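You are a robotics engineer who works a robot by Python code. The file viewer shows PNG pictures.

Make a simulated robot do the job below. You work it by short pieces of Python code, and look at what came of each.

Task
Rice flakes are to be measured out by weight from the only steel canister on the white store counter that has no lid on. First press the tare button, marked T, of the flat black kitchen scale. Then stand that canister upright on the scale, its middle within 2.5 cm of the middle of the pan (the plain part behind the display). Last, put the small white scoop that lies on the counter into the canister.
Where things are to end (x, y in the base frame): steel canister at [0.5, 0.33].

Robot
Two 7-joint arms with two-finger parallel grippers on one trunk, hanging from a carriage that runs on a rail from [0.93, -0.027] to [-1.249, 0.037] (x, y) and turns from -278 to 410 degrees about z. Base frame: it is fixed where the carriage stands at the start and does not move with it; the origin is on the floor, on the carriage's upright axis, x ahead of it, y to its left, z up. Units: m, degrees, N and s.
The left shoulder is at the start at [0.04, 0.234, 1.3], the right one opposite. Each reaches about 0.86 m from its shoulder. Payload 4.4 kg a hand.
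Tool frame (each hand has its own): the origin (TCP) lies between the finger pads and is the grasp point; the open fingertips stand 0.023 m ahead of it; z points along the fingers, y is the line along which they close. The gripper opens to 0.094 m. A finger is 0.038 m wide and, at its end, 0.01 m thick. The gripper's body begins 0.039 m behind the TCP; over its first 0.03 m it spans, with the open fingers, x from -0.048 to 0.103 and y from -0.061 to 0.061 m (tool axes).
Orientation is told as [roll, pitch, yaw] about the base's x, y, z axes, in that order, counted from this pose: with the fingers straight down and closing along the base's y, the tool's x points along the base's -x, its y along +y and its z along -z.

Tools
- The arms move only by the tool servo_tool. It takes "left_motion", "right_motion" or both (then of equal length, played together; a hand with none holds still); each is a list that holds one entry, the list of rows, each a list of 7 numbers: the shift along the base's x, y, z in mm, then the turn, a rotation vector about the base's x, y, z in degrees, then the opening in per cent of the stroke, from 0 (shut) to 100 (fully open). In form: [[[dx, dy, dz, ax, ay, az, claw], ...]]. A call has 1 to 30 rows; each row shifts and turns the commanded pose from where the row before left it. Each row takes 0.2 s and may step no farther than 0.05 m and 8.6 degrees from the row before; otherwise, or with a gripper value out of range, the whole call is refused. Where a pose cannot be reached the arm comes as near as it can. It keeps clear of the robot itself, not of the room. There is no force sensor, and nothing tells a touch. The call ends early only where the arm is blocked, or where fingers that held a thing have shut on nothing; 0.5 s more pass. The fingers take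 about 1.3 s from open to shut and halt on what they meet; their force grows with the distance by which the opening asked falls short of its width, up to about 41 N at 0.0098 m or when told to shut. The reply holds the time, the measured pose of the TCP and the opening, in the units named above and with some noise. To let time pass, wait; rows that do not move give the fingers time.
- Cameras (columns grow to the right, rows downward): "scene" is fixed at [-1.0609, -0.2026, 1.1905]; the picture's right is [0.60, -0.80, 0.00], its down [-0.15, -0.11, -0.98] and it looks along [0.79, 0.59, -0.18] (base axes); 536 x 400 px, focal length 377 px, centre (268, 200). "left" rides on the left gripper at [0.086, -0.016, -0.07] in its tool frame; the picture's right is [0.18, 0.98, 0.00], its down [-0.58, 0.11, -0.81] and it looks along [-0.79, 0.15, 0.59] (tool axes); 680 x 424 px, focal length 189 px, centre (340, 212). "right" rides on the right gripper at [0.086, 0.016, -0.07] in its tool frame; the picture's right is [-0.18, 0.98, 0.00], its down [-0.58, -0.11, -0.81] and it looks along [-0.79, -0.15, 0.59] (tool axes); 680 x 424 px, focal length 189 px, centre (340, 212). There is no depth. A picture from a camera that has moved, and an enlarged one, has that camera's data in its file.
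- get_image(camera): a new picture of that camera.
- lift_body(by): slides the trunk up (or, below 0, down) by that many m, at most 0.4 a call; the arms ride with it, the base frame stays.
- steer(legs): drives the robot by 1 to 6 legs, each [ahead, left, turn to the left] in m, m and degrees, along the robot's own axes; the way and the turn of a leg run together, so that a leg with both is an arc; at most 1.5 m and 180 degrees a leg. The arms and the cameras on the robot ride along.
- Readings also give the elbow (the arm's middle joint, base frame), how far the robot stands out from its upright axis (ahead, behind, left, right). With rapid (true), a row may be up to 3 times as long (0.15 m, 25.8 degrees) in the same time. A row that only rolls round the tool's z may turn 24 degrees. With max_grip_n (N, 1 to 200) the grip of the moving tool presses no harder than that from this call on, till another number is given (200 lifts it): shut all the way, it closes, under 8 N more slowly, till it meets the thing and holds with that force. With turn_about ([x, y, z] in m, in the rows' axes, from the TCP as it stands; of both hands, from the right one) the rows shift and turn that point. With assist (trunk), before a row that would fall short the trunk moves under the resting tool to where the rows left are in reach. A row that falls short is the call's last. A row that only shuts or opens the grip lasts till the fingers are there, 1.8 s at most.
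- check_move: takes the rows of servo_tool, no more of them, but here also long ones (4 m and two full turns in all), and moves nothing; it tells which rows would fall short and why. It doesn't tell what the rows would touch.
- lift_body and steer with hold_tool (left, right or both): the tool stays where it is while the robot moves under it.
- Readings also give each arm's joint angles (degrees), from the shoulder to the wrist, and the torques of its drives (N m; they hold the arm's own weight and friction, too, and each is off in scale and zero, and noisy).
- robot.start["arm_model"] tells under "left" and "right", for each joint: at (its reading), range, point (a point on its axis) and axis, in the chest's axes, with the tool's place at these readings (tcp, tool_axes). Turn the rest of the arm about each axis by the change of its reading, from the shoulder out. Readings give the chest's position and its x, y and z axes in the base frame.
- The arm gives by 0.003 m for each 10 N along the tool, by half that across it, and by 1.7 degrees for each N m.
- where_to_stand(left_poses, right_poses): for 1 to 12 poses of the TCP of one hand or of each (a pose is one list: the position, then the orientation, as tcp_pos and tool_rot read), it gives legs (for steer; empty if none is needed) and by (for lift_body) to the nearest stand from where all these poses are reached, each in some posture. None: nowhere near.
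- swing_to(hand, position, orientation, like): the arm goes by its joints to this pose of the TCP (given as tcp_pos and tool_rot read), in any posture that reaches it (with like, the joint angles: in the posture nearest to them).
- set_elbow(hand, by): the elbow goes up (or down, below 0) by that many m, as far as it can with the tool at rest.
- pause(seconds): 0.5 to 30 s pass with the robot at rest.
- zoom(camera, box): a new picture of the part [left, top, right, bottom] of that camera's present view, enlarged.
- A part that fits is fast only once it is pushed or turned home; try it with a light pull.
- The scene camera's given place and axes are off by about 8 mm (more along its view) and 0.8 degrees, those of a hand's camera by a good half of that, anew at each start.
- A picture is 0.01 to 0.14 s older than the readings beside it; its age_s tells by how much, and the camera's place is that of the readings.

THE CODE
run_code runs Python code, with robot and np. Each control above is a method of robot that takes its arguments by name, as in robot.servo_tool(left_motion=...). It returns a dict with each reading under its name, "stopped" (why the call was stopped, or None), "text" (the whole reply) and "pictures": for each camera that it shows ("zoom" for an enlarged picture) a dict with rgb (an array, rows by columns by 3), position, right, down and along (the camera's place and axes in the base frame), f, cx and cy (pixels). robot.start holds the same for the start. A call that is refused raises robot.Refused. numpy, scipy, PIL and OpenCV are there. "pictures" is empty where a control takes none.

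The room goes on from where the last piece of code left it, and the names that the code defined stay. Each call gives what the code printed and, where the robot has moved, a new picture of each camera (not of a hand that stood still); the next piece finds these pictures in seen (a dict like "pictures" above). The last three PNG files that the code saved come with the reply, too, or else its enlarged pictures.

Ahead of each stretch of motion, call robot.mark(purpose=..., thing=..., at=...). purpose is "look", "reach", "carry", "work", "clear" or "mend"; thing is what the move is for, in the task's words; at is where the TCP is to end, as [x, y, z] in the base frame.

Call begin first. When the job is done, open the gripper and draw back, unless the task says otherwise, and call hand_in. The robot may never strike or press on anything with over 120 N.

Request:
begin()

```text
The code runs in /workdir/runs/start0.
clock: 0.0
left_tcp_pos: [0.6277, 0.2344, 0.9315]
left_tool_rot: [-0.1, 0.0, 0.0]
left_gripper_width: 0.094
left_joint angles: [45.9, 18.5, -34.6, 65.9, 36.6, -99.0, 21.5]
left_joint torques: [20.05, 2.69, 3.14, 5.57, 0.01, 0.09, 0.0]
left_elbow: [0.3167, 0.3347, 1.0672]
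right_tcp_pos: [0.5667, 0.052, 1.2232]
right_tool_rot: [0.0, -0.1, -0.1]
right_gripper_width: 0.094
right_joint angles: [96.5, 4.7, -85.6, 71.6, -85.4, 96.6, -112.5]
right_joint torques: [22.83, 1.4, 10.77, -0.45, 0.11, 0.26, -0.36]
right_elbow: [0.4122, -0.2371, 1.3462]
trunk travel left (down, up): [-0.437, 0.333]
robot x, y, heading: [-0.0002, -0.0004, -0.1]
stands out: [0.677, 0.094, 0.416, 0.304]
chest position: [-0.0004, 0.0009, 1.2999]
chest axes: [[1.0, 0.0, 0.0], [0.0, 1.0, 0.0], [0.0, 0.0, 1.0]]
at 0 s; pictures: scene, right, left
```

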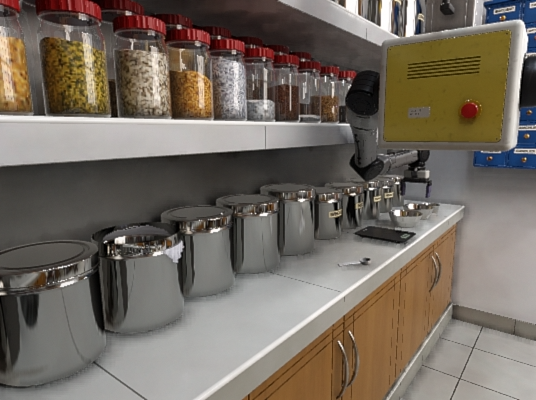

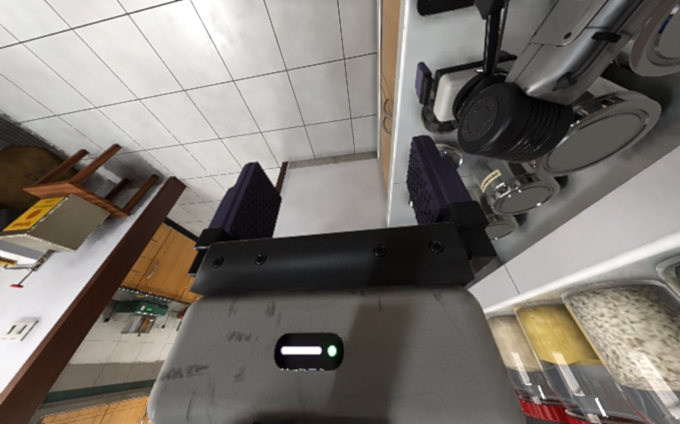

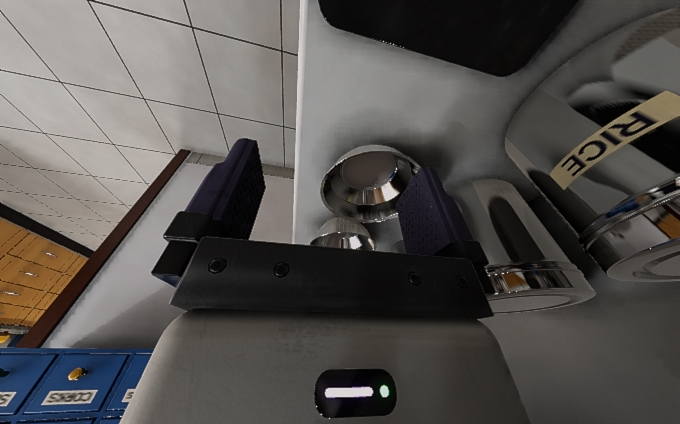

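```python
from PIL import Image
import json
print({k:v for k,v in robot.start.items() if k not in('pictures','text')})
for k,p in robot.start['pictures'].items():
    print(k,{a:b for a,b in p.items() if a!='rgb'})
z1=robot.zoom(camera='scene',box=[320,160,470,280])
z2=robot.zoom(camera='scene',box=[70,190,250,350])
z3=robot.zoom(camera='scene',box=[200,160,380,295])
print(z1['text'])
```

```text
{'stopped': None, 'clock': 0.0, 'left_tcp_pos': [0.6277, 0.2344, 0.9315], 'left_tool_rot': [-0.1, 0.0, 0.0], 'left_gripper_width': 0.094, 'left_joint angles': [45.9, 18.5, -34.6, 65.9, 36.6, -99.0, 21.5], 'left_joint torques': [20.05, 2.69, 3.14, 5.57, 0.01, 0.09, 0.0], 'left_elbow': [0.3167, 0.3347, 1.0672], 'right_tcp_pos': [0.5667, 0.052, 1.2232], 'right_tool_rot': [0.0, -0.1, -0.1], 'right_gripper_width': 0.094, 'right_joint angles': [96.5, 4.7, -85.6, 71.6, -85.4, 96.6, -112.5], 'right_joint torques': [22.83, 1.4, 10.77, -0.45, 0.11, 0.26, -0.36], 'right_elbow': [0.4122, -0.2371, 1.3462], 'trunk travel left (down, up)': [-0.437, 0.333], 'robot x, y, heading': [-0.0002, -0.0004, -0.1], 'stands out': [0.677, 0.094, 0.416, 0.304], 'chest position': [-0.0004, 0.0009, 1.2999], 'chest axes': [[1.0, 0.0, 0.0], [0.0, 1.0, 0.0], [0.0, 0.0, 1.0]], 'arm_model': {'left': {'at': [45.94, 18.48, -34.6, 65.86, 36.64, -98.96, 21.49], 'range': [[-66.0, 170.0], [-23.0, 147.0], [-147.0, 147.0], [2.0, 144.0], [-164.0, 164.0], [-115.0, 115.0], [-172.0, 172.0]], 'point': [[0.04, 0.1614, 0.0], [0.04, 0.2343, 0.0], [0.1166, 0.27, -0.0741], [0.3172, 0.3362, -0.2324], [0.4234, 0.3144, -0.241], [0.6268, 0.2344, -0.2065], [0.6268, 0.2344, -0.2615]], 'axis': [[0.0, -1.0, 0.0], [0.6954, 0.0, 0.7186], [-0.6815, -0.3169, 0.6596], [-0.2074, -0.7807, -0.5895], [-0.9191, 0.3618, -0.1558], [-0.3663, -0.9305,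 0.0], [0.0, 0.0, 1.0]], 'slides': [False, False, False, False, False, False, False], 'tcp': [0.6268, 0.2344, -0.3685], 'tool_axes': [[-1.0, 0.0, 0.0], [0.0, 1.0, 0.0], [0.0, 0.0, -1.0]]}, 'right': {'at': [96.46, 4.7, -85.64, 71.6, -85.38, 96.65, -112.52], 'range': [[-66.0, 170.0], [-23.0, 147.0], [-147.0, 147.0], [2.0, 144.0], [-164.0, 164.0], [-115.0, 115.0], [-172.0, 172.0]], 'point': [[0.04, -0.1614, 0.0], [0.04, -0.2344, 0.0], [0.1513, -0.2436, 0.0126], [0.4131, -0.234, 0.0447], [0.4815, -0.1507, 0.0592], [0.566, 0.0523, 0.0849], [0.566, 0.0523, 0.0299]], 'axis': [[0.0, -1.0, 0.0], [0.1125, 0.0, -0.9936], [0.9903, -0.082, 0.1122], [-0.1184, -0.0758, 0.9901], [0.3815, 0.9171, 0.1158], [-0.9233, 0.384, 0.0004], [-0.0003, 0.0002, -1.0]], 'slides': [False, False, False, False, False, False, False], 'tcp': [0.5659, 0.0523, -0.0771], 'tool_axes': [[-1.0, 0.0011, 0.0003], [0.0011, 1.0, 0.0002], [-0.0003, 0.0002, -1.0]]}}}
scene {'position': array([-1.0609, -0.2026,  1.1905]), 'right': array([ 0.5986, -0.8011,  0.    ]), 'down': array([-0.1461, -0.1091, -0.9832]), 'along': array([ 0.7876,  0.5885, -0.1823]), 'f': 377.0, 'cx': 268.0, 'cy': 200.0, 'age_s': 0.055}
right {'position': array([0.4799, 0.0696, 1.2914]), 'right': array([1.843e-01, 9.829e-01, 1.000e-04]), 'down': array([ 0.5819, -0.1092,  0.806 ]), 'along': array([ 0.7922, -0.1485, -0.592 ]), 'f': 188.7, 'cx': 340.0, 'cy': 212.0, 'age_s': 0.037}
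left {'position': array([0.5399, 0.2164, 1.0015]), 'right': array([-0.1848,  0.9828, -0.0011]), 'down': array([0.5821, 0.1103, 0.8056]), 'along': array([ 0.7918,  0.1482, -0.5924]), 'f': 188.7, 'cx': 340.0, 'cy': 212.0, 'age_s': 0.026}
3.33 times; it has an f, cx and cy of its own
at 0 s; pictures: 002_zoom.png, 003_zoom.png, 004_zoom.png
```

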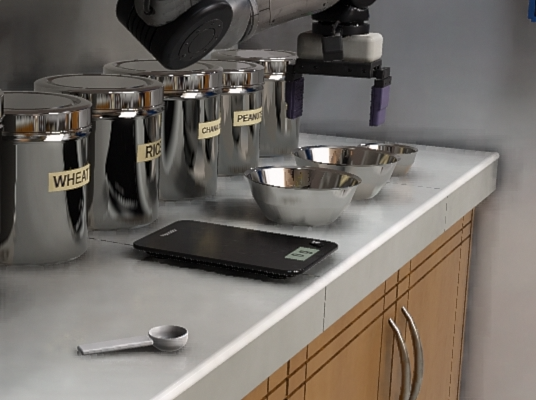

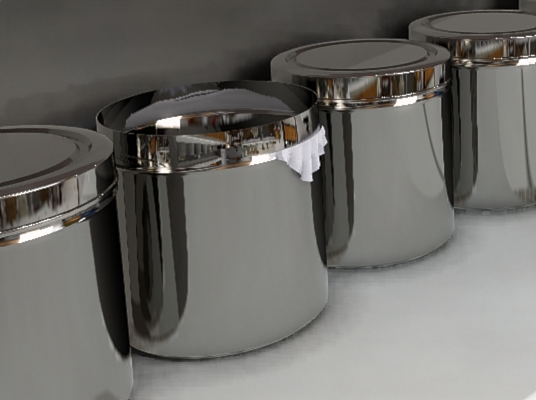

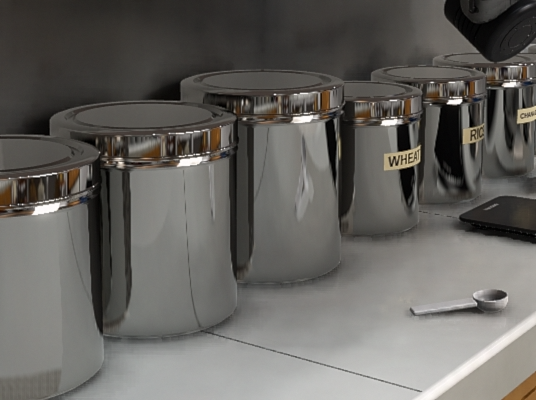

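```python
import cv2
def ray(p,u,v):
    d=p['along']+p['right']*(u-p['cx'])/p['f']+p['down']*(v-p['cy'])/p['f']
    return np.array(p['position']),d/np.linalg.norm(d)
def onz(p,u,v,z):
    o,d=ray(p,u,v); return o+d*(z-o[2])/d[2]
def proj(p,X):
    X=np.array(X,float)-p['position']
    return np.stack([p['cx']+p['f']*(X@p['right'])/(X@p['along']),p['cy']+p['f']*(X@p['down'])/(X@p['along'])],-1)
def tri(obs):
    A=np.zeros((3,3));b=np.zeros(3)
    for p,u,v in obs:
        o,d=ray(p,u,v);M=np.eye(3)-np.outer(d,d);A+=M;b+=M@o
    X=np.linalg.solve(A,b)
    return X,[np.round(proj(p,X)-[u,v],1) for p,u,v in obs]
def Z(cam,box,name=None,s=2):
    p=robot.zoom(camera=cam,box=box)['pictures']['zoom']
    if name:
        im=Image.fromarray(p['rgb']); im.resize((im.width*s,im.height*s),Image.LANCZOS).save(name)
    return p
np.set_printoptions(precision=4,suppress=True)
S0=robot.start['pictures']
zs=Z('scene',[345,200,435,267],'a.png')
zc=Z('scene',[85,205,195,287],'b.png')
zr=Z('right',[380,0,560,112],'c.png')
```

```text
at 0 s; pictures: a.png, b.png, c.png
```

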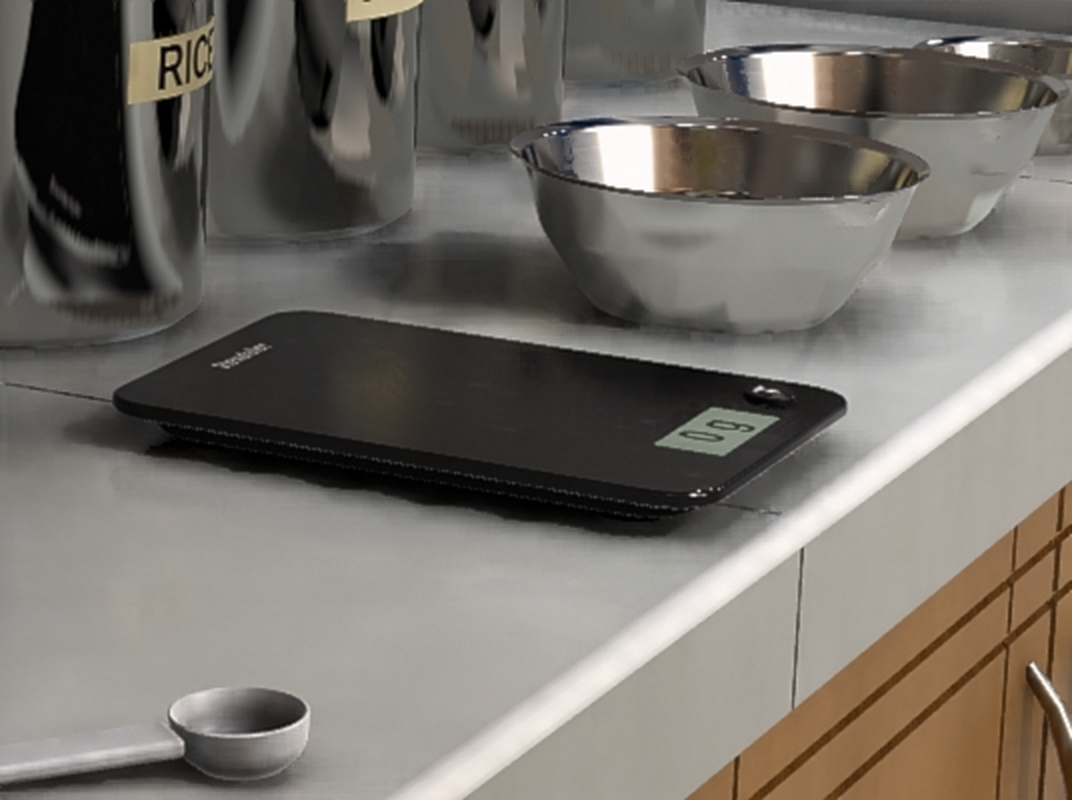

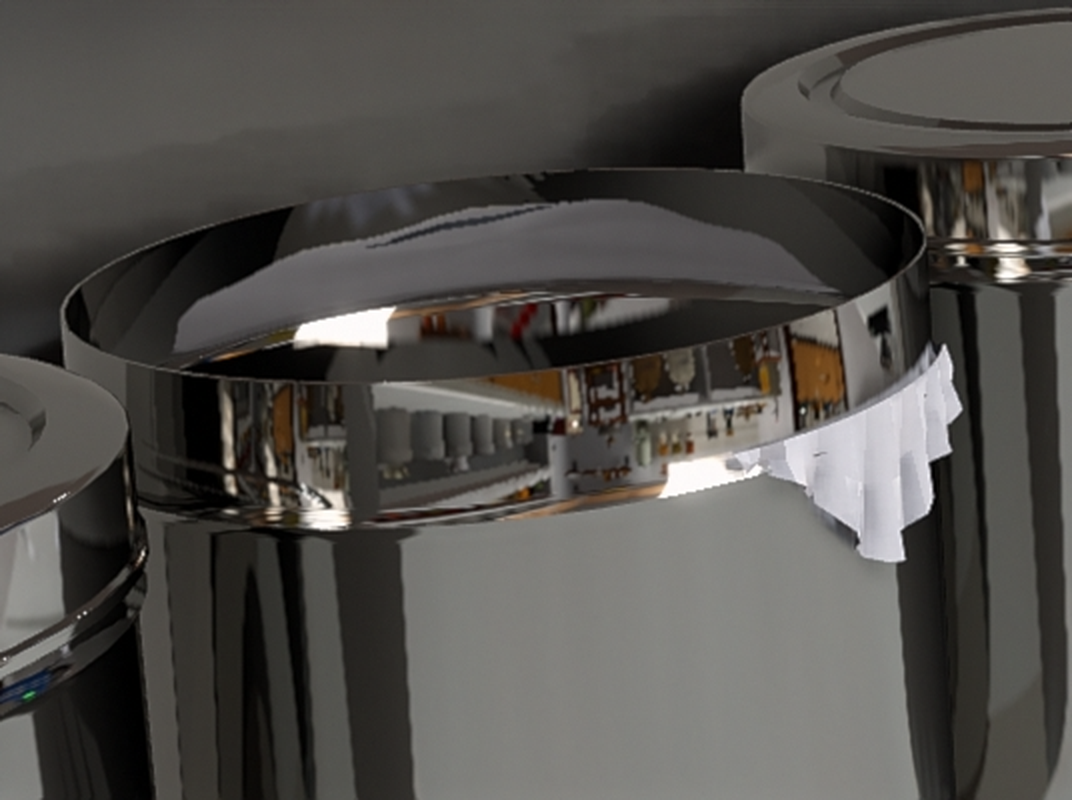

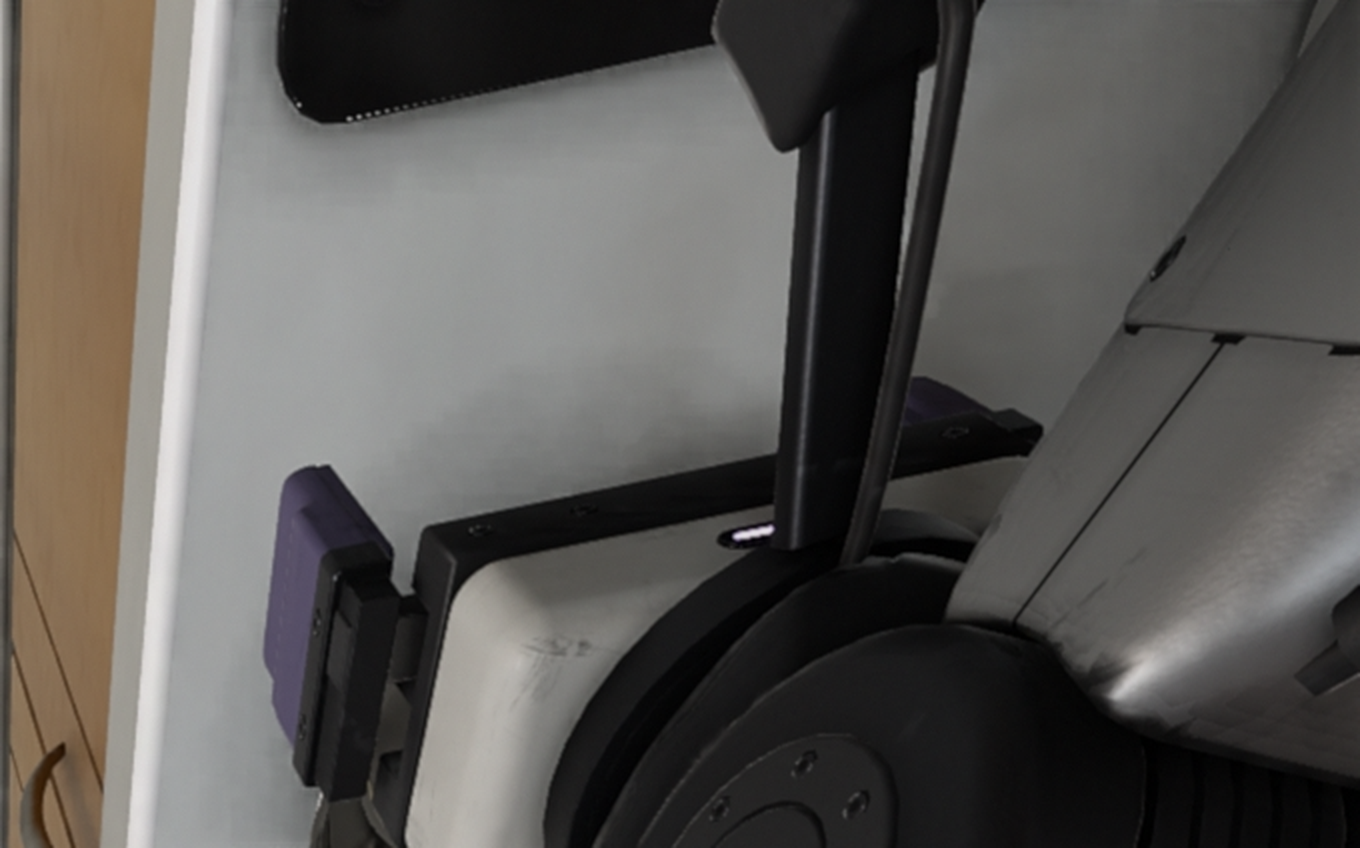

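```python
zl=Z('left',[290,0,600,193],'a.png')
zb=Z('scene',[385,222,425,252],'b.png')
zr2=Z('right',[400,0,460,37],'c.png')
print({a:b for a,b in zb.items() if a!='rgb'},zb['rgb'].shape)
```

```text
{'position': array([-1.0609, -0.2026,  1.1905]), 'right': array([ 0.5986, -0.8011,  0.    ]), 'down': array([-0.1461, -0.1091, -0.9832]), 'along': array([ 0.7876,  0.5885, -0.1823]), 'f': 5026.8, 'cx': -1558.7, 'cy': -293.3, 'age_s': 0.055} (400, 536, 3)
at 0 s; pictures: a.png, b.png, c.png
```

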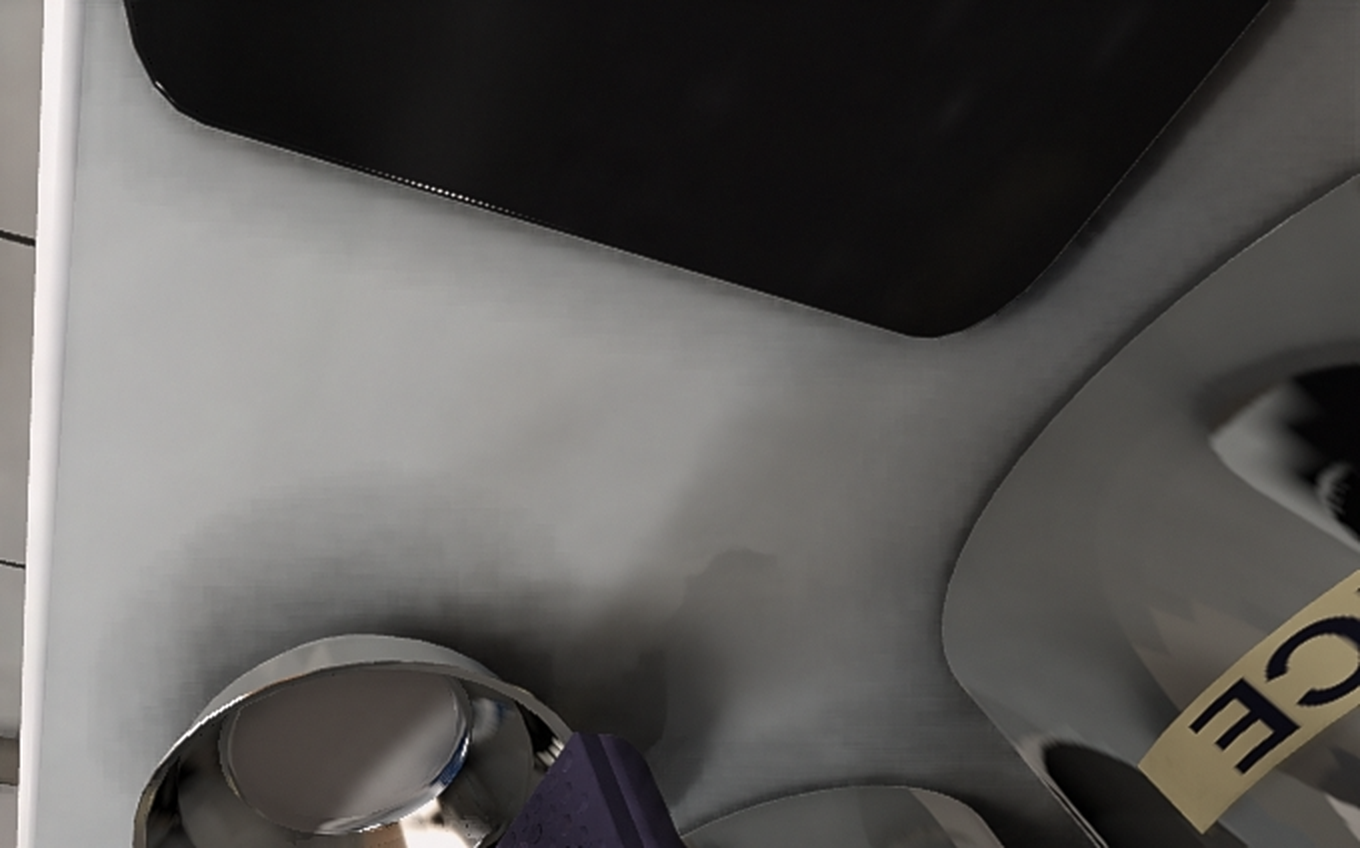

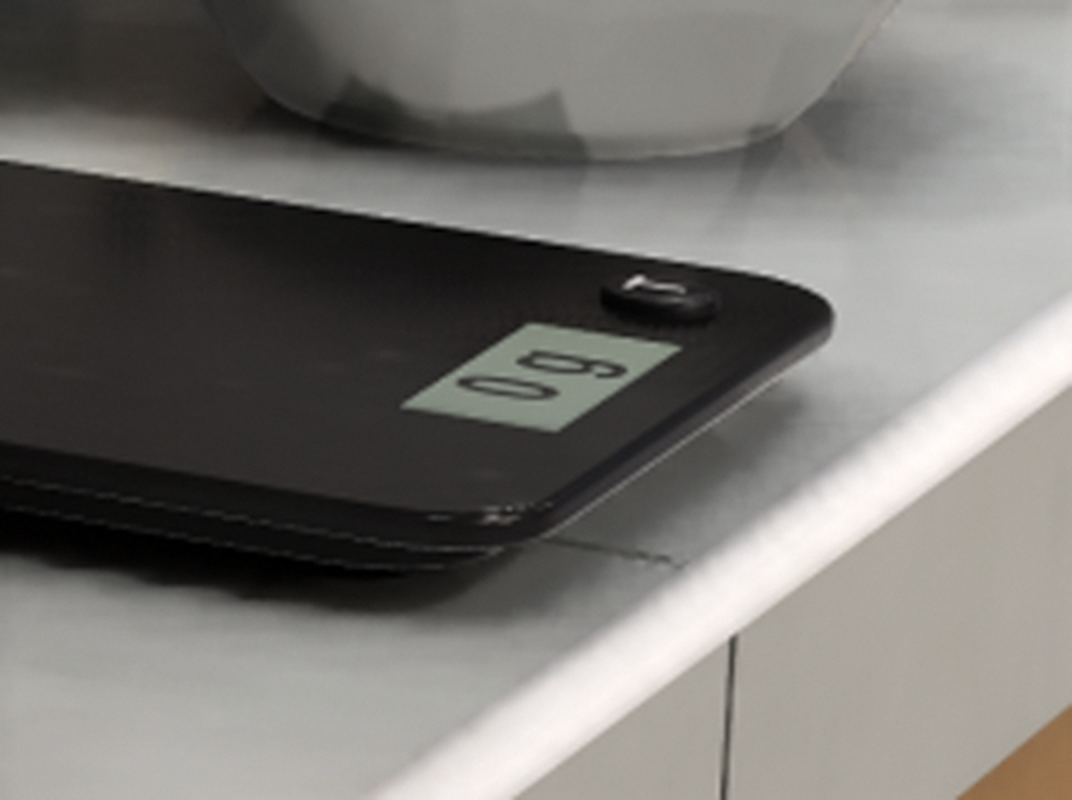

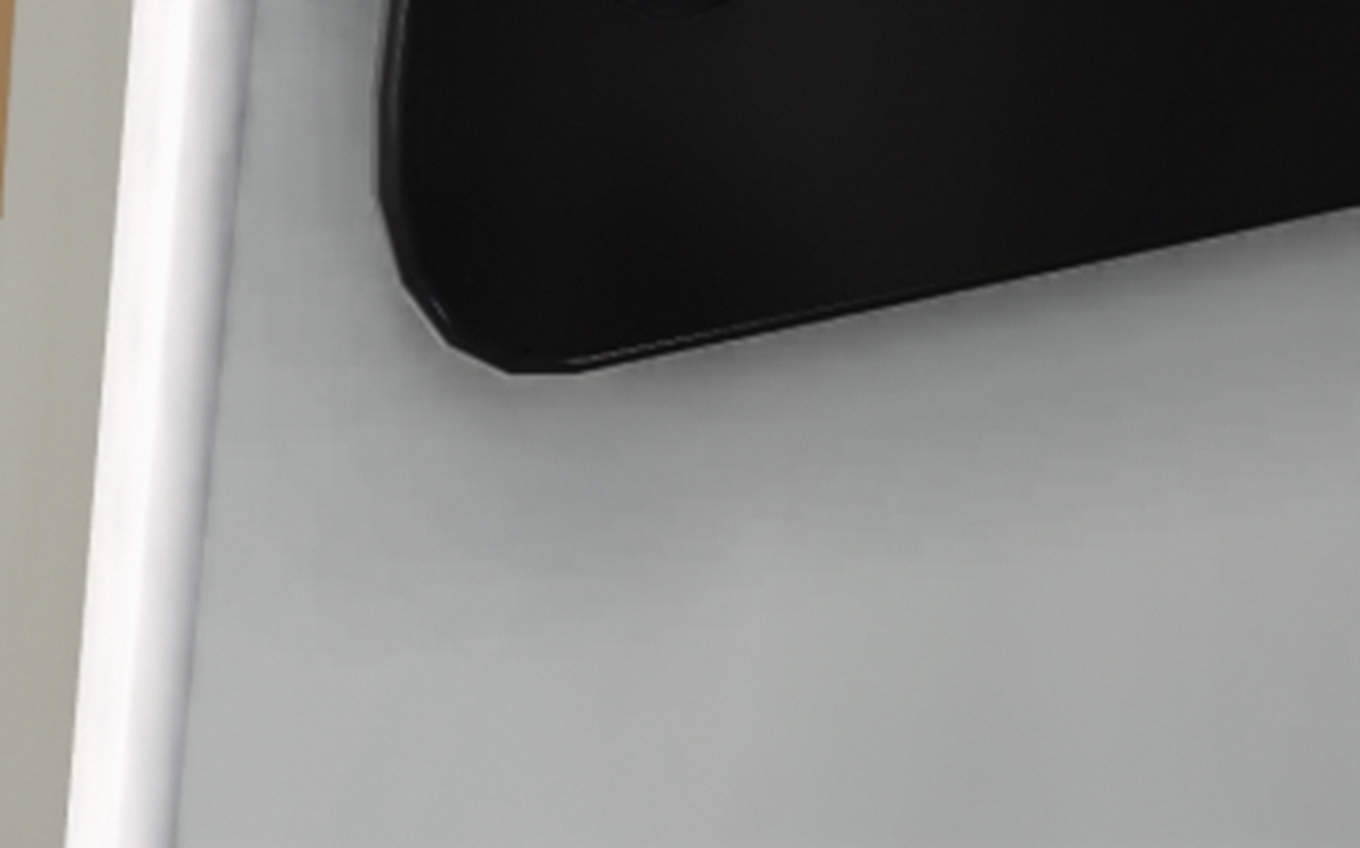

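```python
# corner far-front (+x, -y)
X,e=tri([(zl,178/2,108/2),(zr2,445/2,345/2),(zs,838/2,398/2)]);print(X,e)
X,e=tri([(zl,178/2,108/2),(zr2,445/2,345/2)]);print(X,e)
X,e=tri([(zl,965/2,330/2),(zs,290/2,312/2)]);print(X,e)
for z in (0.80,0.82,0.84,0.86):
    print(z)
    print(' scale',[onz(zs,u/2,v/2,z)[:2] for u,v in[(838,398),(290,312),(115,397),(700,495)]],'btn',onz(zb,657/2,285/2,z+0.003))
    print(' left',[onz(zl,u/2,v/2,z)[:2] for u,v in[(178,108),(965,330)]], onz(zr2,445/2,345/2,z)[:2],onz(zr2,675/2,18/2,z)[:2])
# fingertips check
print(proj(z1['pictures']['zoom'],[[0.6277,0.2344-0.052,0.9315-0.023],[0.6277,0.2344+0.052,0.9315-0.023]]))
```

```text
[0.5783 0.2187 0.7525] [array([10.1, -2.4]), array([ 36.9, -14.2]), array([15.2,  2.9])]
[0.5806 0.2145 0.7453] [array([ 0.2, -1.2]), array([-0.4,  2.7])]
[0.5836 0.4318 0.7474] [array([16.1,  3.3]), array([7.6, 6.5])]
0.8
 scale [array([0.4021, 0.1828]), array([0.4026, 0.3676]), array([0.2635, 0.3704]), array([0.2662, 0.1846])] btn [0.387  0.2005 0.803 ]
 left [array([0.5722, 0.2149]), array([0.5747, 0.3796])] [0.5702 0.2   ] [0.5551 0.2148]
0.82
 scale [array([0.3272, 0.1631]), array([0.3276, 0.3383]), array([0.1956, 0.3411]), array([0.1982, 0.1648])] btn [0.3123 0.1797 0.823 ]
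 left [array([0.569, 0.215]), array([0.5713, 0.3634])] [0.5665 0.1947] [0.552  0.2089]
0.84
 scale [array([0.2523, 0.1434]), array([0.2527, 0.3091]), array([0.1278, 0.3117]), array([0.1302, 0.1449])] btn [0.2375 0.1589 0.843 ]
 left [array([0.5658, 0.2152]), array([0.5678, 0.3472])] [0.5628 0.1894] [0.549  0.2029]
0.86
 scale [array([0.1773, 0.1236]), array([0.1777, 0.2799]), array([0.06  , 0.2824]), array([0.0623, 0.1251])] btn [0.1628 0.1381 0.863 ]
 left [array([0.5626, 0.2153]), array([0.5644, 0.331 ])] [0.5592 0.1841] [0.5459 0.197 ]
[[393.6515 124.3545]
 [310.7943 116.1397]]
at 0 s; pictures: none, as the robot has not moved
```

```python
from scipy.spatial.transform import Rotation as R
from scipy.optimize import least_squares
zf=Z('scene',[390,160,450,205],'a.png')
zc2=Z('scene',[0,200,268,400],'b.png')
zsh=Z('scene',[0,60,400,360],'c.png')
```

```text
at 0 s; pictures: a.png, b.png, c.png
```

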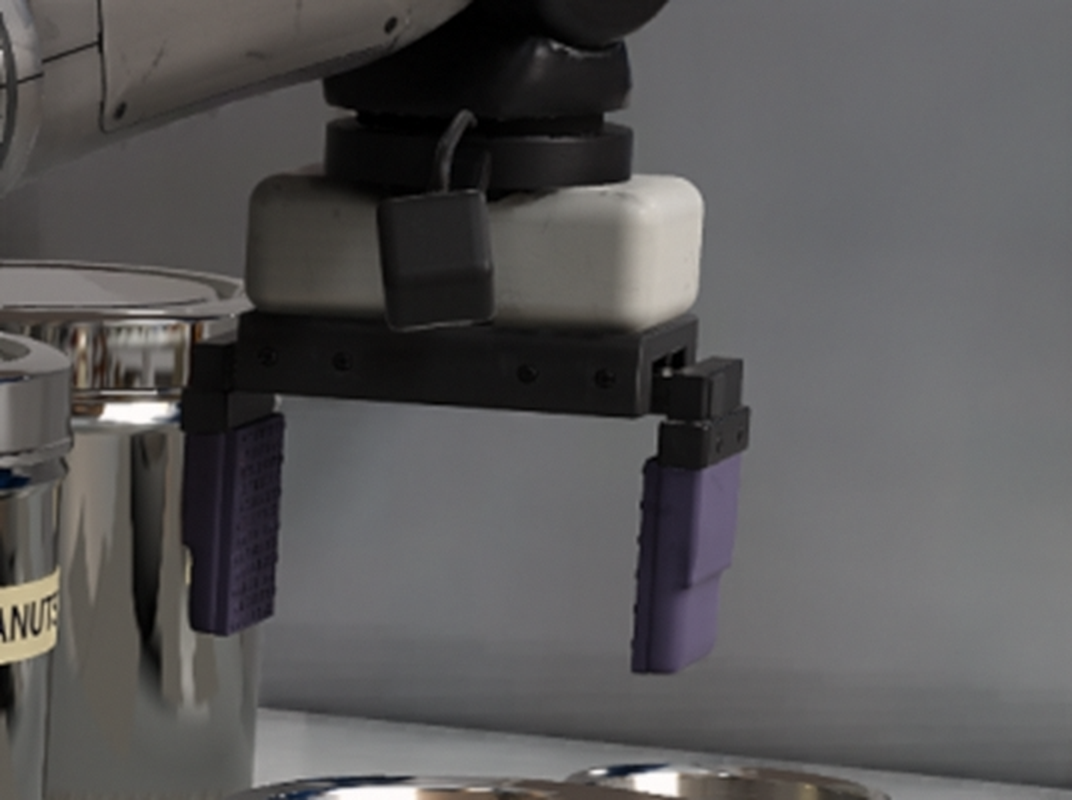

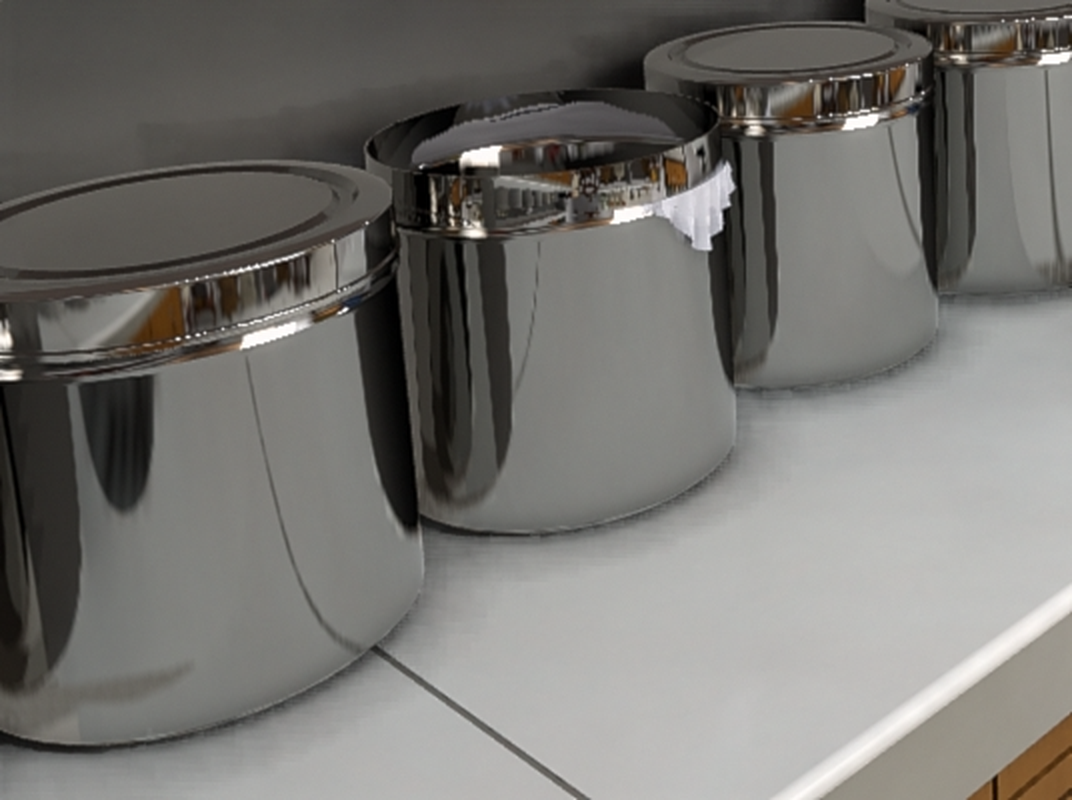

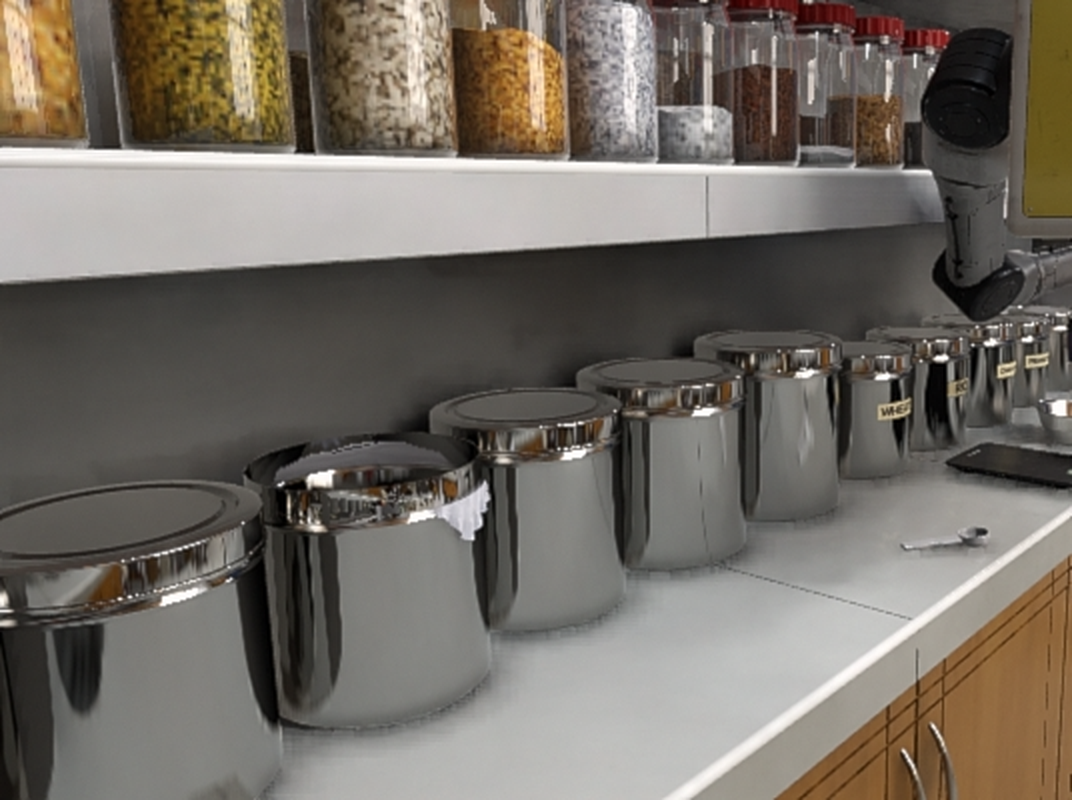

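```python
def corr(p,q):
    Rm=R.from_rotvec(q[:3]).as_matrix(); o=dict(p)
    for k in('right','down','along'): o[k]=Rm@p[k]
    o['position']=p['position']+q[3:6]; return o
cal=[(zf,633/2,672/2,[0.6277-0.016,0.2344-0.047,0.9085]),(zf,228/2,635/2,[0.6277-0.016,0.2344+0.047,0.9085]),(zf,272/2,617/2,[0.6277+0.016,0.2344+0.047,0.9085]),
     (zs,838/2,398/2,[0.5806,0.2145,0.747])]
def fitcal(cal):
    def f(q):
        r=[(proj(corr(p,q),X)-[u,v])/p['f']/0.001 for p,u,v,X in cal]
        return np.concatenate(r+[q[:3]/np.radians(0.6),q[3:]/0.007])
    s=least_squares(f,np.zeros(6)); print(np.degrees(s.x[:3]),s.x[3:],s.fun); return s.x
q=fitcal(cal)
C=lambda p:corr(p,q)
for z in(0.74,0.747,0.755):
    print(z,[onz(C(zs),u/2,v/2,z)[:2] for u,v in[(838,398),(290,312),(115,397),(700,495)]],'btn',onz(C(zb),657/2,285/2,z+0.003))
def circ(P):
    P=np.array(P)[:,:2]
    s=least_squares(lambda c:np.linalg.norm(P-c[:2],axis=1)-c[2],[*P.mean(0),0.1]); return s.x,np.abs(s.fun).max()
rim=[(62,320),(100,266),(200,229),(300,204),(450,178),(600,168),(750,172),(850,188),(925,235),(900,272),(800,318),(700,344),(550,369),(400,381),(300,382),(200,374),(100,352)]
bot=[(430,522),(470,531),(520,534),(580,529),(640,512),(690,488),(720,465),(735,440)]
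for z in(0.72,0.73,0.74): print('bot',z,circ([onz(C(zc2),u/2,v/2,z) for u,v in bot]))
for z in(0.90,0.91,0.92,0.93,0.94,0.95): print('rim',z,circ([onz(C(zc),u/2,v/2,z) for u,v in rim]))
print('edge',[onz(C(zsh),u/2,v/2,0.73) for u,v in[(672,798),(915,622),(1070,512)]])
zz=z1['pictures']['zoom']
print('scoop',onz(C(zz),168,348,0.73),onz(C(zz),80,352,0.73))
```

```text
[ 0.8646  0.223  -0.7371] [-0.0069 -0.0037  0.0011] [-0.0218 -1.4187  1.1459 -0.8655  0.3181 -0.8545 -1.4416  3.1171  1.441
  0.3717 -1.2285 -0.9856 -0.5337  0.1583]
0.74 [array([0.6281, 0.2245]), array([0.6436, 0.4427]), array([0.484 , 0.4491]), array([0.4732, 0.2291])] btn [0.6141 0.2459 0.743 ]
0.747 [array([0.6018, 0.2178]), array([0.6171, 0.4326]), array([0.4599, 0.4389]), array([0.4493, 0.2224])] btn [0.5878 0.2388 0.75  ]
0.755 [array([0.5718, 0.2102]), array([0.5868, 0.4211]), array([0.4325, 0.4273]), array([0.422 , 0.2147])] btn [0.5578 0.2307 0.758 ]
bot 0.72 (array([-0.5068,  0.6249,  0.107 ]), np.float64(0.0013303038585298216))
bot 0.73 (array([-0.5187,  0.6073,  0.1047]), np.float64(0.001302096032646638))
bot 0.74 (array([-0.5306,  0.5897,  0.1024]), np.float64(0.0012738882076274022))
rim 0.9 (array([-0.4075,  0.7705,  0.127 ]), np.float64(0.002672174965352825))
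rim 0.91 (array([-0.4301,  0.737 ,  0.1227]), np.float64(0.002580539129759668))
rim 0.92 (array([-0.4528,  0.7035,  0.1183]), np.float64(0.002488903292713826))
rim 0.93 (array([-0.4754,  0.67  ,  0.1139]), np.float64(0.0023972674563305513))
rim 0.94 (array([-0.498 ,  0.6365,  0.1096]), np.float64(0.002305631620054663))
rim 0.95 (array([-0.5207,  0.603 ,  0.1052]), np.float64(0.0022139957832730817))
edge [array([-0.5172,  0.2434,  0.73  ]), array([-0.1132,  0.2271,  0.73  ]), array([0.3599, 0.2045, 0.73  ])]
scoop [0.151 0.267 0.73 ] [0.0888 0.3383 0.73  ]
at 0 s; pictures: none, as the robot has not moved
```

```python
zr3=Z('right',[440,180,680,330],'a.png')
zr4=Z('right',[340,0,680,212],'b.png')
zs4=Z('scene',[268,0,536,200],'c.png')
```

```text
at 0 s; pictures: a.png, b.png, c.png
```

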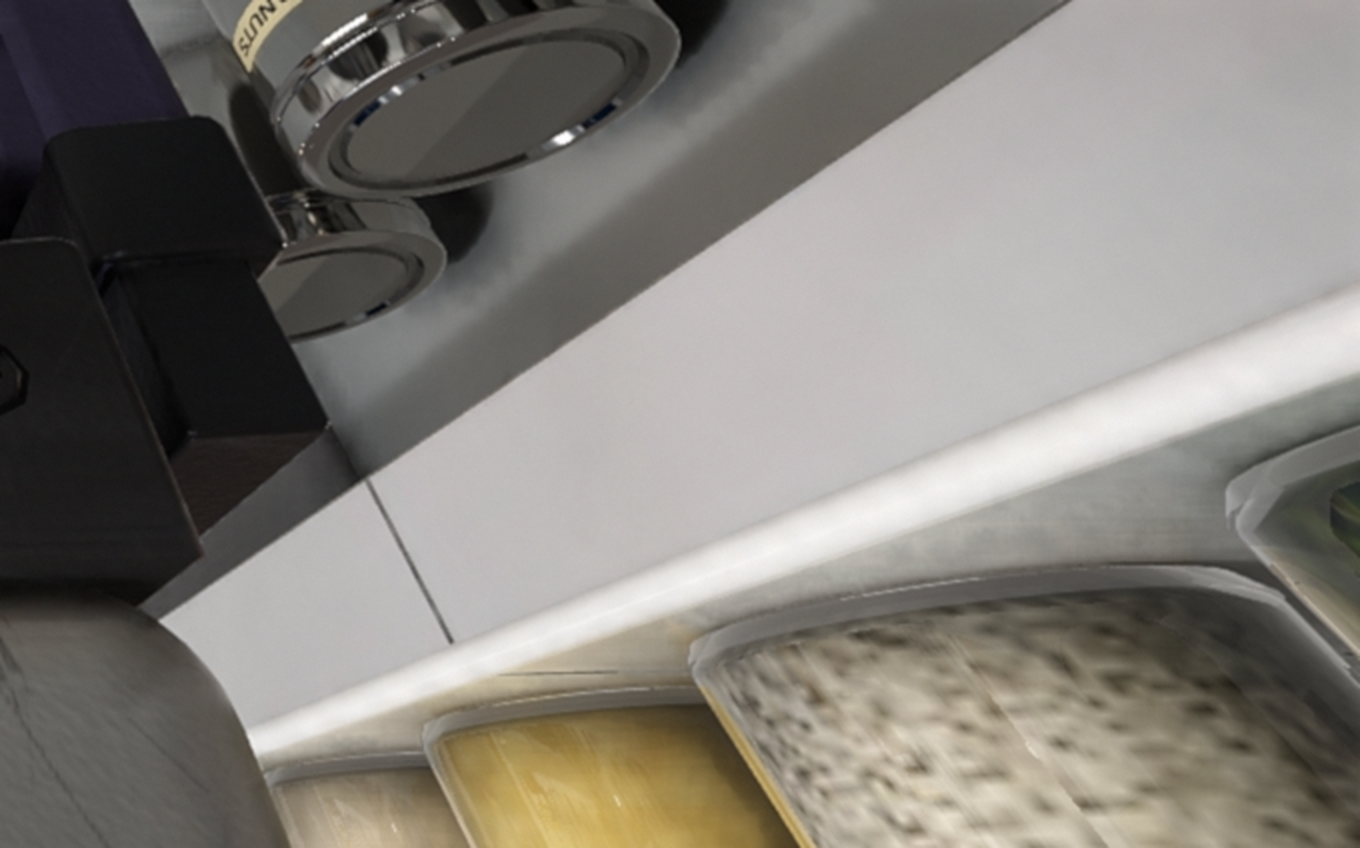

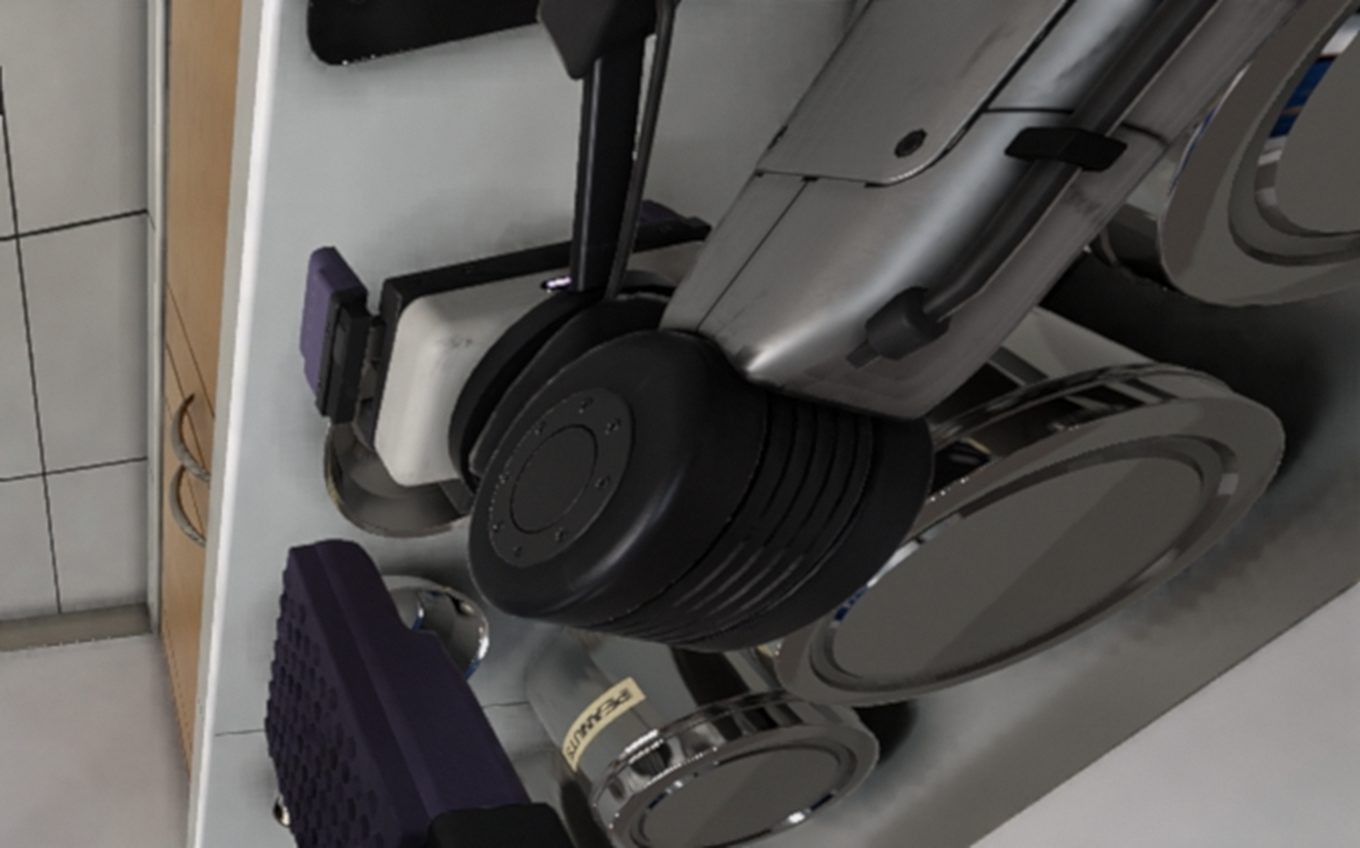

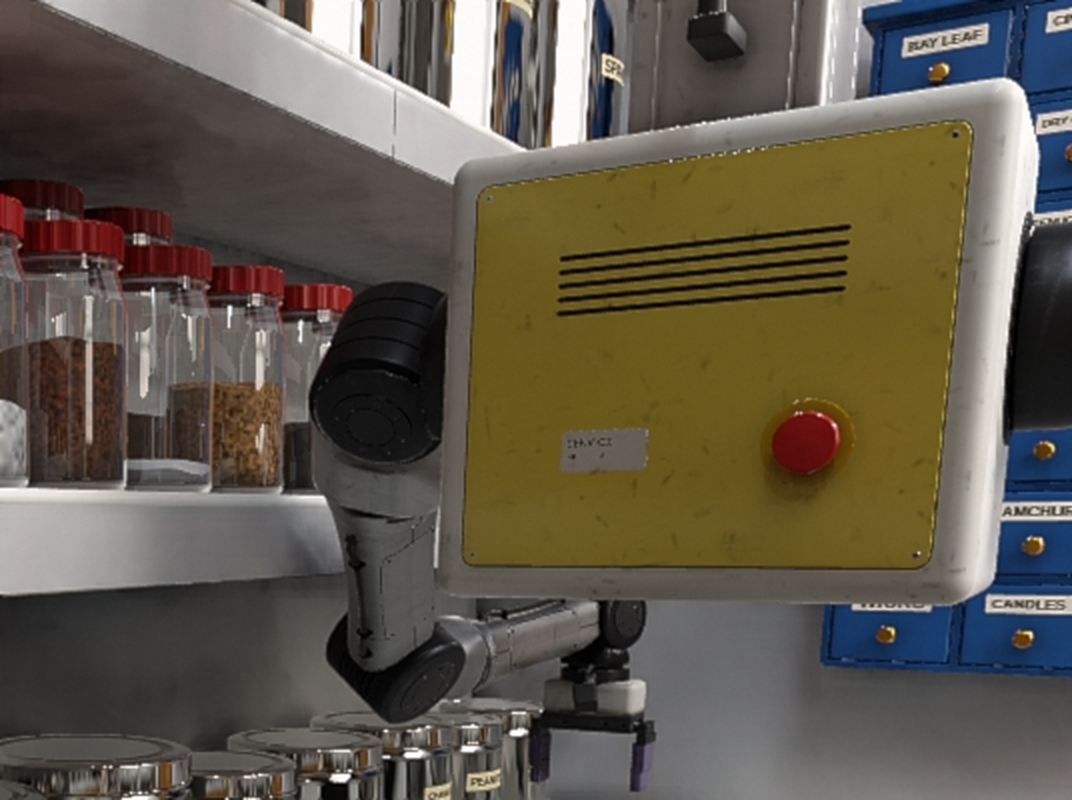

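```python
def plane(p,a,b):
    o,d1=ray(p,a[0]/2,a[1]/2);_,d2=ray(p,b[0]/2,b[1]/2);n=np.cross(d1,d2);n/=np.linalg.norm(n);return n,o
# direction of the counter from hand cameras
for p,a,b in[(zr3,(162,620),(1072,2)),(zr4,(262,2),(190,840)),(zl,(45,2),(18,840))]:
    n,o=plane(p,a,b);d=np.cross(n,[0,0,1]);print(d[1]/d[0])
print([onz(zl,u/2,v/2,0.725) for u,v in[(45,2),(18,840)]],[onz(zr4,u/2,v/2,0.725) for u,v in[(262,2),(190,840)]])
ex=np.array([2.179,-0.064,0]);ex/=np.linalg.norm(ex);ey=np.cross([0,0,1],ex)
lines=[(zsh,(0,284),(940,222),ex),(zsh,(0,150),(925,170),ex),(zsh,(668,798),(1070,510),ex),(zs4,(60,0),(450,183),ex),(zs4,(472,567),(915,568),[0,1,0]),(zs4,(490,186),(955,121),[0,1,0]),(zs4,(477,200),(463,555),[0,0,1]),(zs4,(972,140),(932,555),[0,0,1]),(zc2,(374,648),(588,799),ey)]
def fitcal(cal,lines):
    def f(q):
        r=[(proj(corr(p,q),X)-[u,v])/p['f']/0.001 for p,u,v,X in cal]
        l=[]
        for p,a,b,d in lines:
            n,o=plane(corr(p,q),a,b);L=np.linalg.norm(np.subtract(a,b))/2/p['f']
            l.append(n@d/(0.001/L))
        return np.concatenate(r+[l,q[:3]/np.radians(0.6),q[3:]/0.007])
    s=least_squares(f,np.zeros(6)); print(np.degrees(s.x[:3]),s.x[3:],s.fun); return s.x
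q=fitcal(cal[:3],lines)
def inter(pl1,pl2,x):
    A=np.array([pl1[0],pl2[0],[1,0,0]]);return np.linalg.solve(A,[pl1[0]@pl1[1],pl2[0]@pl2[1],x])
def inter2(obs):
    A=[];b=[]
    for p,u,v in obs:
        o,d=ray(p,u/2,v/2);n=np.cross(d,ex);A.append(n);b.append(n@o)
    A.append([1,0,0]);b.append(0);return np.linalg.lstsq(np.array(A),np.array(b),rcond=None)[0]
print('shelf low',inter2([(zr3,1072,2),(zr3,370,478),(C(zsh),0,284),(C(zsh),707,238)]))
print('shelf top',inter2([(zr3,1358,310),(zr3,460,655),(C(zsh),0,158),(C(zsh),707,170)]))
print('counter edge',inter2([(zl,62,2),(zr4,268,2),(C(zsh),690,795),(C(zsh),1070,516)]))
for z in(0.74,0.747,0.755):
    print(z,[onz(C(zs),u/2,v/2,z)[:2] for u,v in[(838,398),(290,312),(115,397),(700,495)]],'btn',onz(C(zb),657/2,285/2,z+0.003))
for z in(0.72,0.73,0.74): print('bot',z,circ([onz(C(zc2),u/2,v/2,z) for u,v in bot]))
for z in(0.92,0.93,0.94,0.95): print('rim',z,circ([onz(C(zc),u/2,v/2,z) for u,v in rim]))
print('scoop',onz(C(zz),168,348,0.73),onz(C(zz),80,352,0.73))
```

```text
-0.02297133119018515
-0.035247437824513714
-0.028748898684380228
[array([0.5729, 0.1827, 0.725 ]), array([0.8545, 0.1746, 0.725 ])] [array([0.5572, 0.1889, 0.725 ]), array([1.265, 0.164, 0.725])]
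[ 0.7169  0.0944 -0.4271] [ 0.0035 -0.0103 -0.0011] [-0.3116 -0.1923  0.6825  0.1094 -0.0102  0.145   0.1934  1.1379 -2.1223
 -2.1711 -0.904   0.9538 -0.6994 -0.0593 -0.4868  1.1948  0.1574 -0.7118
  0.4942 -1.4678 -0.1605]
shelf low [0.     0.3618 1.1476]
shelf top [0.     0.3522 1.2107]
counter edge [-0.      0.2049  0.7376]
0.74 [array([0.639 , 0.2264]), array([0.6513, 0.4441]), array([0.4904, 0.4492]), array([0.4826, 0.2299])] btn [0.6245 0.2477 0.743 ]
0.747 [array([0.6126, 0.2196]), array([0.6247, 0.4339]), array([0.4663, 0.4388]), array([0.4586, 0.223 ])] btn [0.5981 0.2404 0.75  ]
0.755 [array([0.5824, 0.2117]), array([0.5943, 0.4222]), array([0.4387, 0.4271]), array([0.4312, 0.2151])] btn [0.568  0.2322 0.758 ]
bot 0.72 (array([-0.5035,  0.6154,  0.1066]), np.float64(0.001351086842498711))
bot 0.73 (array([-0.5153,  0.5978,  0.1044]), np.float64(0.001322302121636157))
bot 0.74 (array([-0.5271,  0.5801,  0.1021]), np.float64(0.001293517399624175))
rim 0.92 (array([-0.4538,  0.6887,  0.1167]), np.float64(0.002111631743002898))
rim 0.93 (array([-0.4762,  0.6552,  0.1123]), np.float64(0.0020332421035101633))
rim 0.94 (array([-0.4986,  0.6218,  0.108 ]), np.float64(0.0019548524634784292))
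rim 0.95 (array([-0.5211,  0.5883,  0.1037]), np.float64(0.0018764628234225617))
scoop [0.158  0.2651 0.73  ] [0.0946 0.3356 0.73  ]
at 0 s; pictures: none, as the robot has not moved
```

```python
AM=robot.start['arm_model']
R0=np.diag([-1.,1,-1])
def rot(rpy): return R.from_euler('xyz',rpy,degrees=True).as_matrix()@R0
def rpy(M): return R.from_matrix(M@R0).as_euler('xyz',degrees=True)
def fk(hand,qd,cp=np.zeros(3),cR=np.eye(3)):
    m=AM[hand];Rm=np.eye(3);t=np.zeros(3);pts=[];axs=[]
    for i in range(7):
        p=np.array(m['point'][i]);a=np.array(m['axis'][i])
        pts.append(Rm@p+t);axs.append(Rm@a)
        Ri=R.from_rotvec(a*np.radians(qd[i]-m['at'][i])).as_matrix()
        t=t+Rm@(p-Ri@p);Rm=Rm@Ri
    tcp=Rm@np.array(m['tcp'])+t;T=Rm@np.array(m['tool_axes']).T
    return cp+cR@tcp,cR@T,cp+np.array(pts)@cR.T,np.array(axs)@cR.T
rows=[[-74/6,-2/6,-110/6,0,0,0,0]]*6+[[0,0,-45,0,0,0,0]]
r=robot.check_move(left_motion=[rows]);print(r)
print(robot.where_to_stand(left_poses=[[-0.52,0.49,0.93,0,-30,0]]))
```

```text
{'stopped': None, 'text': 'every row is in reach', 'every row is in reach': '', 'pictures': {}}
{'stopped': None, 'text': 'legs: [[-0.1963, 0.0057, 0.0]]\nby: 0.0', 'legs': [[-0.1963, 0.0057, 0.0]], 'by': 0.0, 'pictures': {}}
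at 0 s; pictures: scene
```

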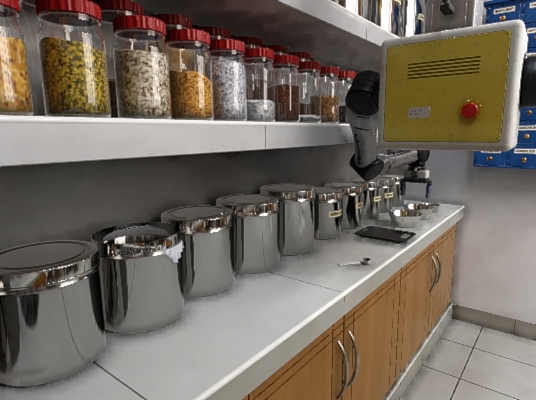

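```python
def ik(hand,pos,M,q0,cp,cR=np.eye(3),it=40):
    qd=np.array(q0,float);rg=np.array(AM[hand]['range'])
    for _ in range(it):
        p,T,pts,ax=fk(hand,qd,cp,cR)
        e=np.r_[pos-p,0.3*R.from_matrix(M@T.T).as_rotvec()]
        if np.linalg.norm(e)<1e-4:break
        J=np.vstack([np.cross(ax,p-pts).T,0.3*ax.T])
        dq=J.T@np.linalg.solve(J@J.T+1e-4*np.eye(6),e)
        lim=((qd<=rg[:,0]+2.01)&(dq<0))|((qd>=rg[:,1]-2.01)&(dq>0))
        if lim.any():
            J[:,lim]=0;dq=J.T@np.linalg.solve(J@J.T+1e-4*np.eye(6),e)
        dq*=min(1,0.2/np.abs(dq).max())
        qd=np.clip(qd+np.degrees(dq),rg[:,0]+2,rg[:,1]-2)
    return qd,np.linalg.norm(e),pts
cp=np.array(robot.start['chest position']);qd=AM['left']['at']
for p in [[0.6277,0.2344,0.9315],[0.59,0.233,0.88],[0.553,0.232,0.82],[0.553,0.232,0.77]]:
    qd,e,pts=ik('left',np.array(p),R0,qd,cp);print(qd.round(0),round(e,4),pts[3],pts[5])
```

```text
[ 46.  18. -35.  65.  37. -99.  21.] 0.0 [0.3179 0.3358 1.0683] [0.6277 0.2344 1.0935]
[ 39.  20. -35.  71.  35. -95.  23.] 0.0001 [0.2834 0.3464 1.0364] [0.5899 0.233  1.042 ]
[ 32.  21. -36.  72.  34. -90.  24.] 0.0001 [0.2496 0.3506 1.0104] [0.5529 0.232  0.982 ]
[ 32.  18. -37.  62.  32. -82.  22.] 0.0001 [0.251  0.3336 1.0052] [0.5529 0.232  0.932 ]
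at 0 s; pictures: none, as the robot has not moved
```

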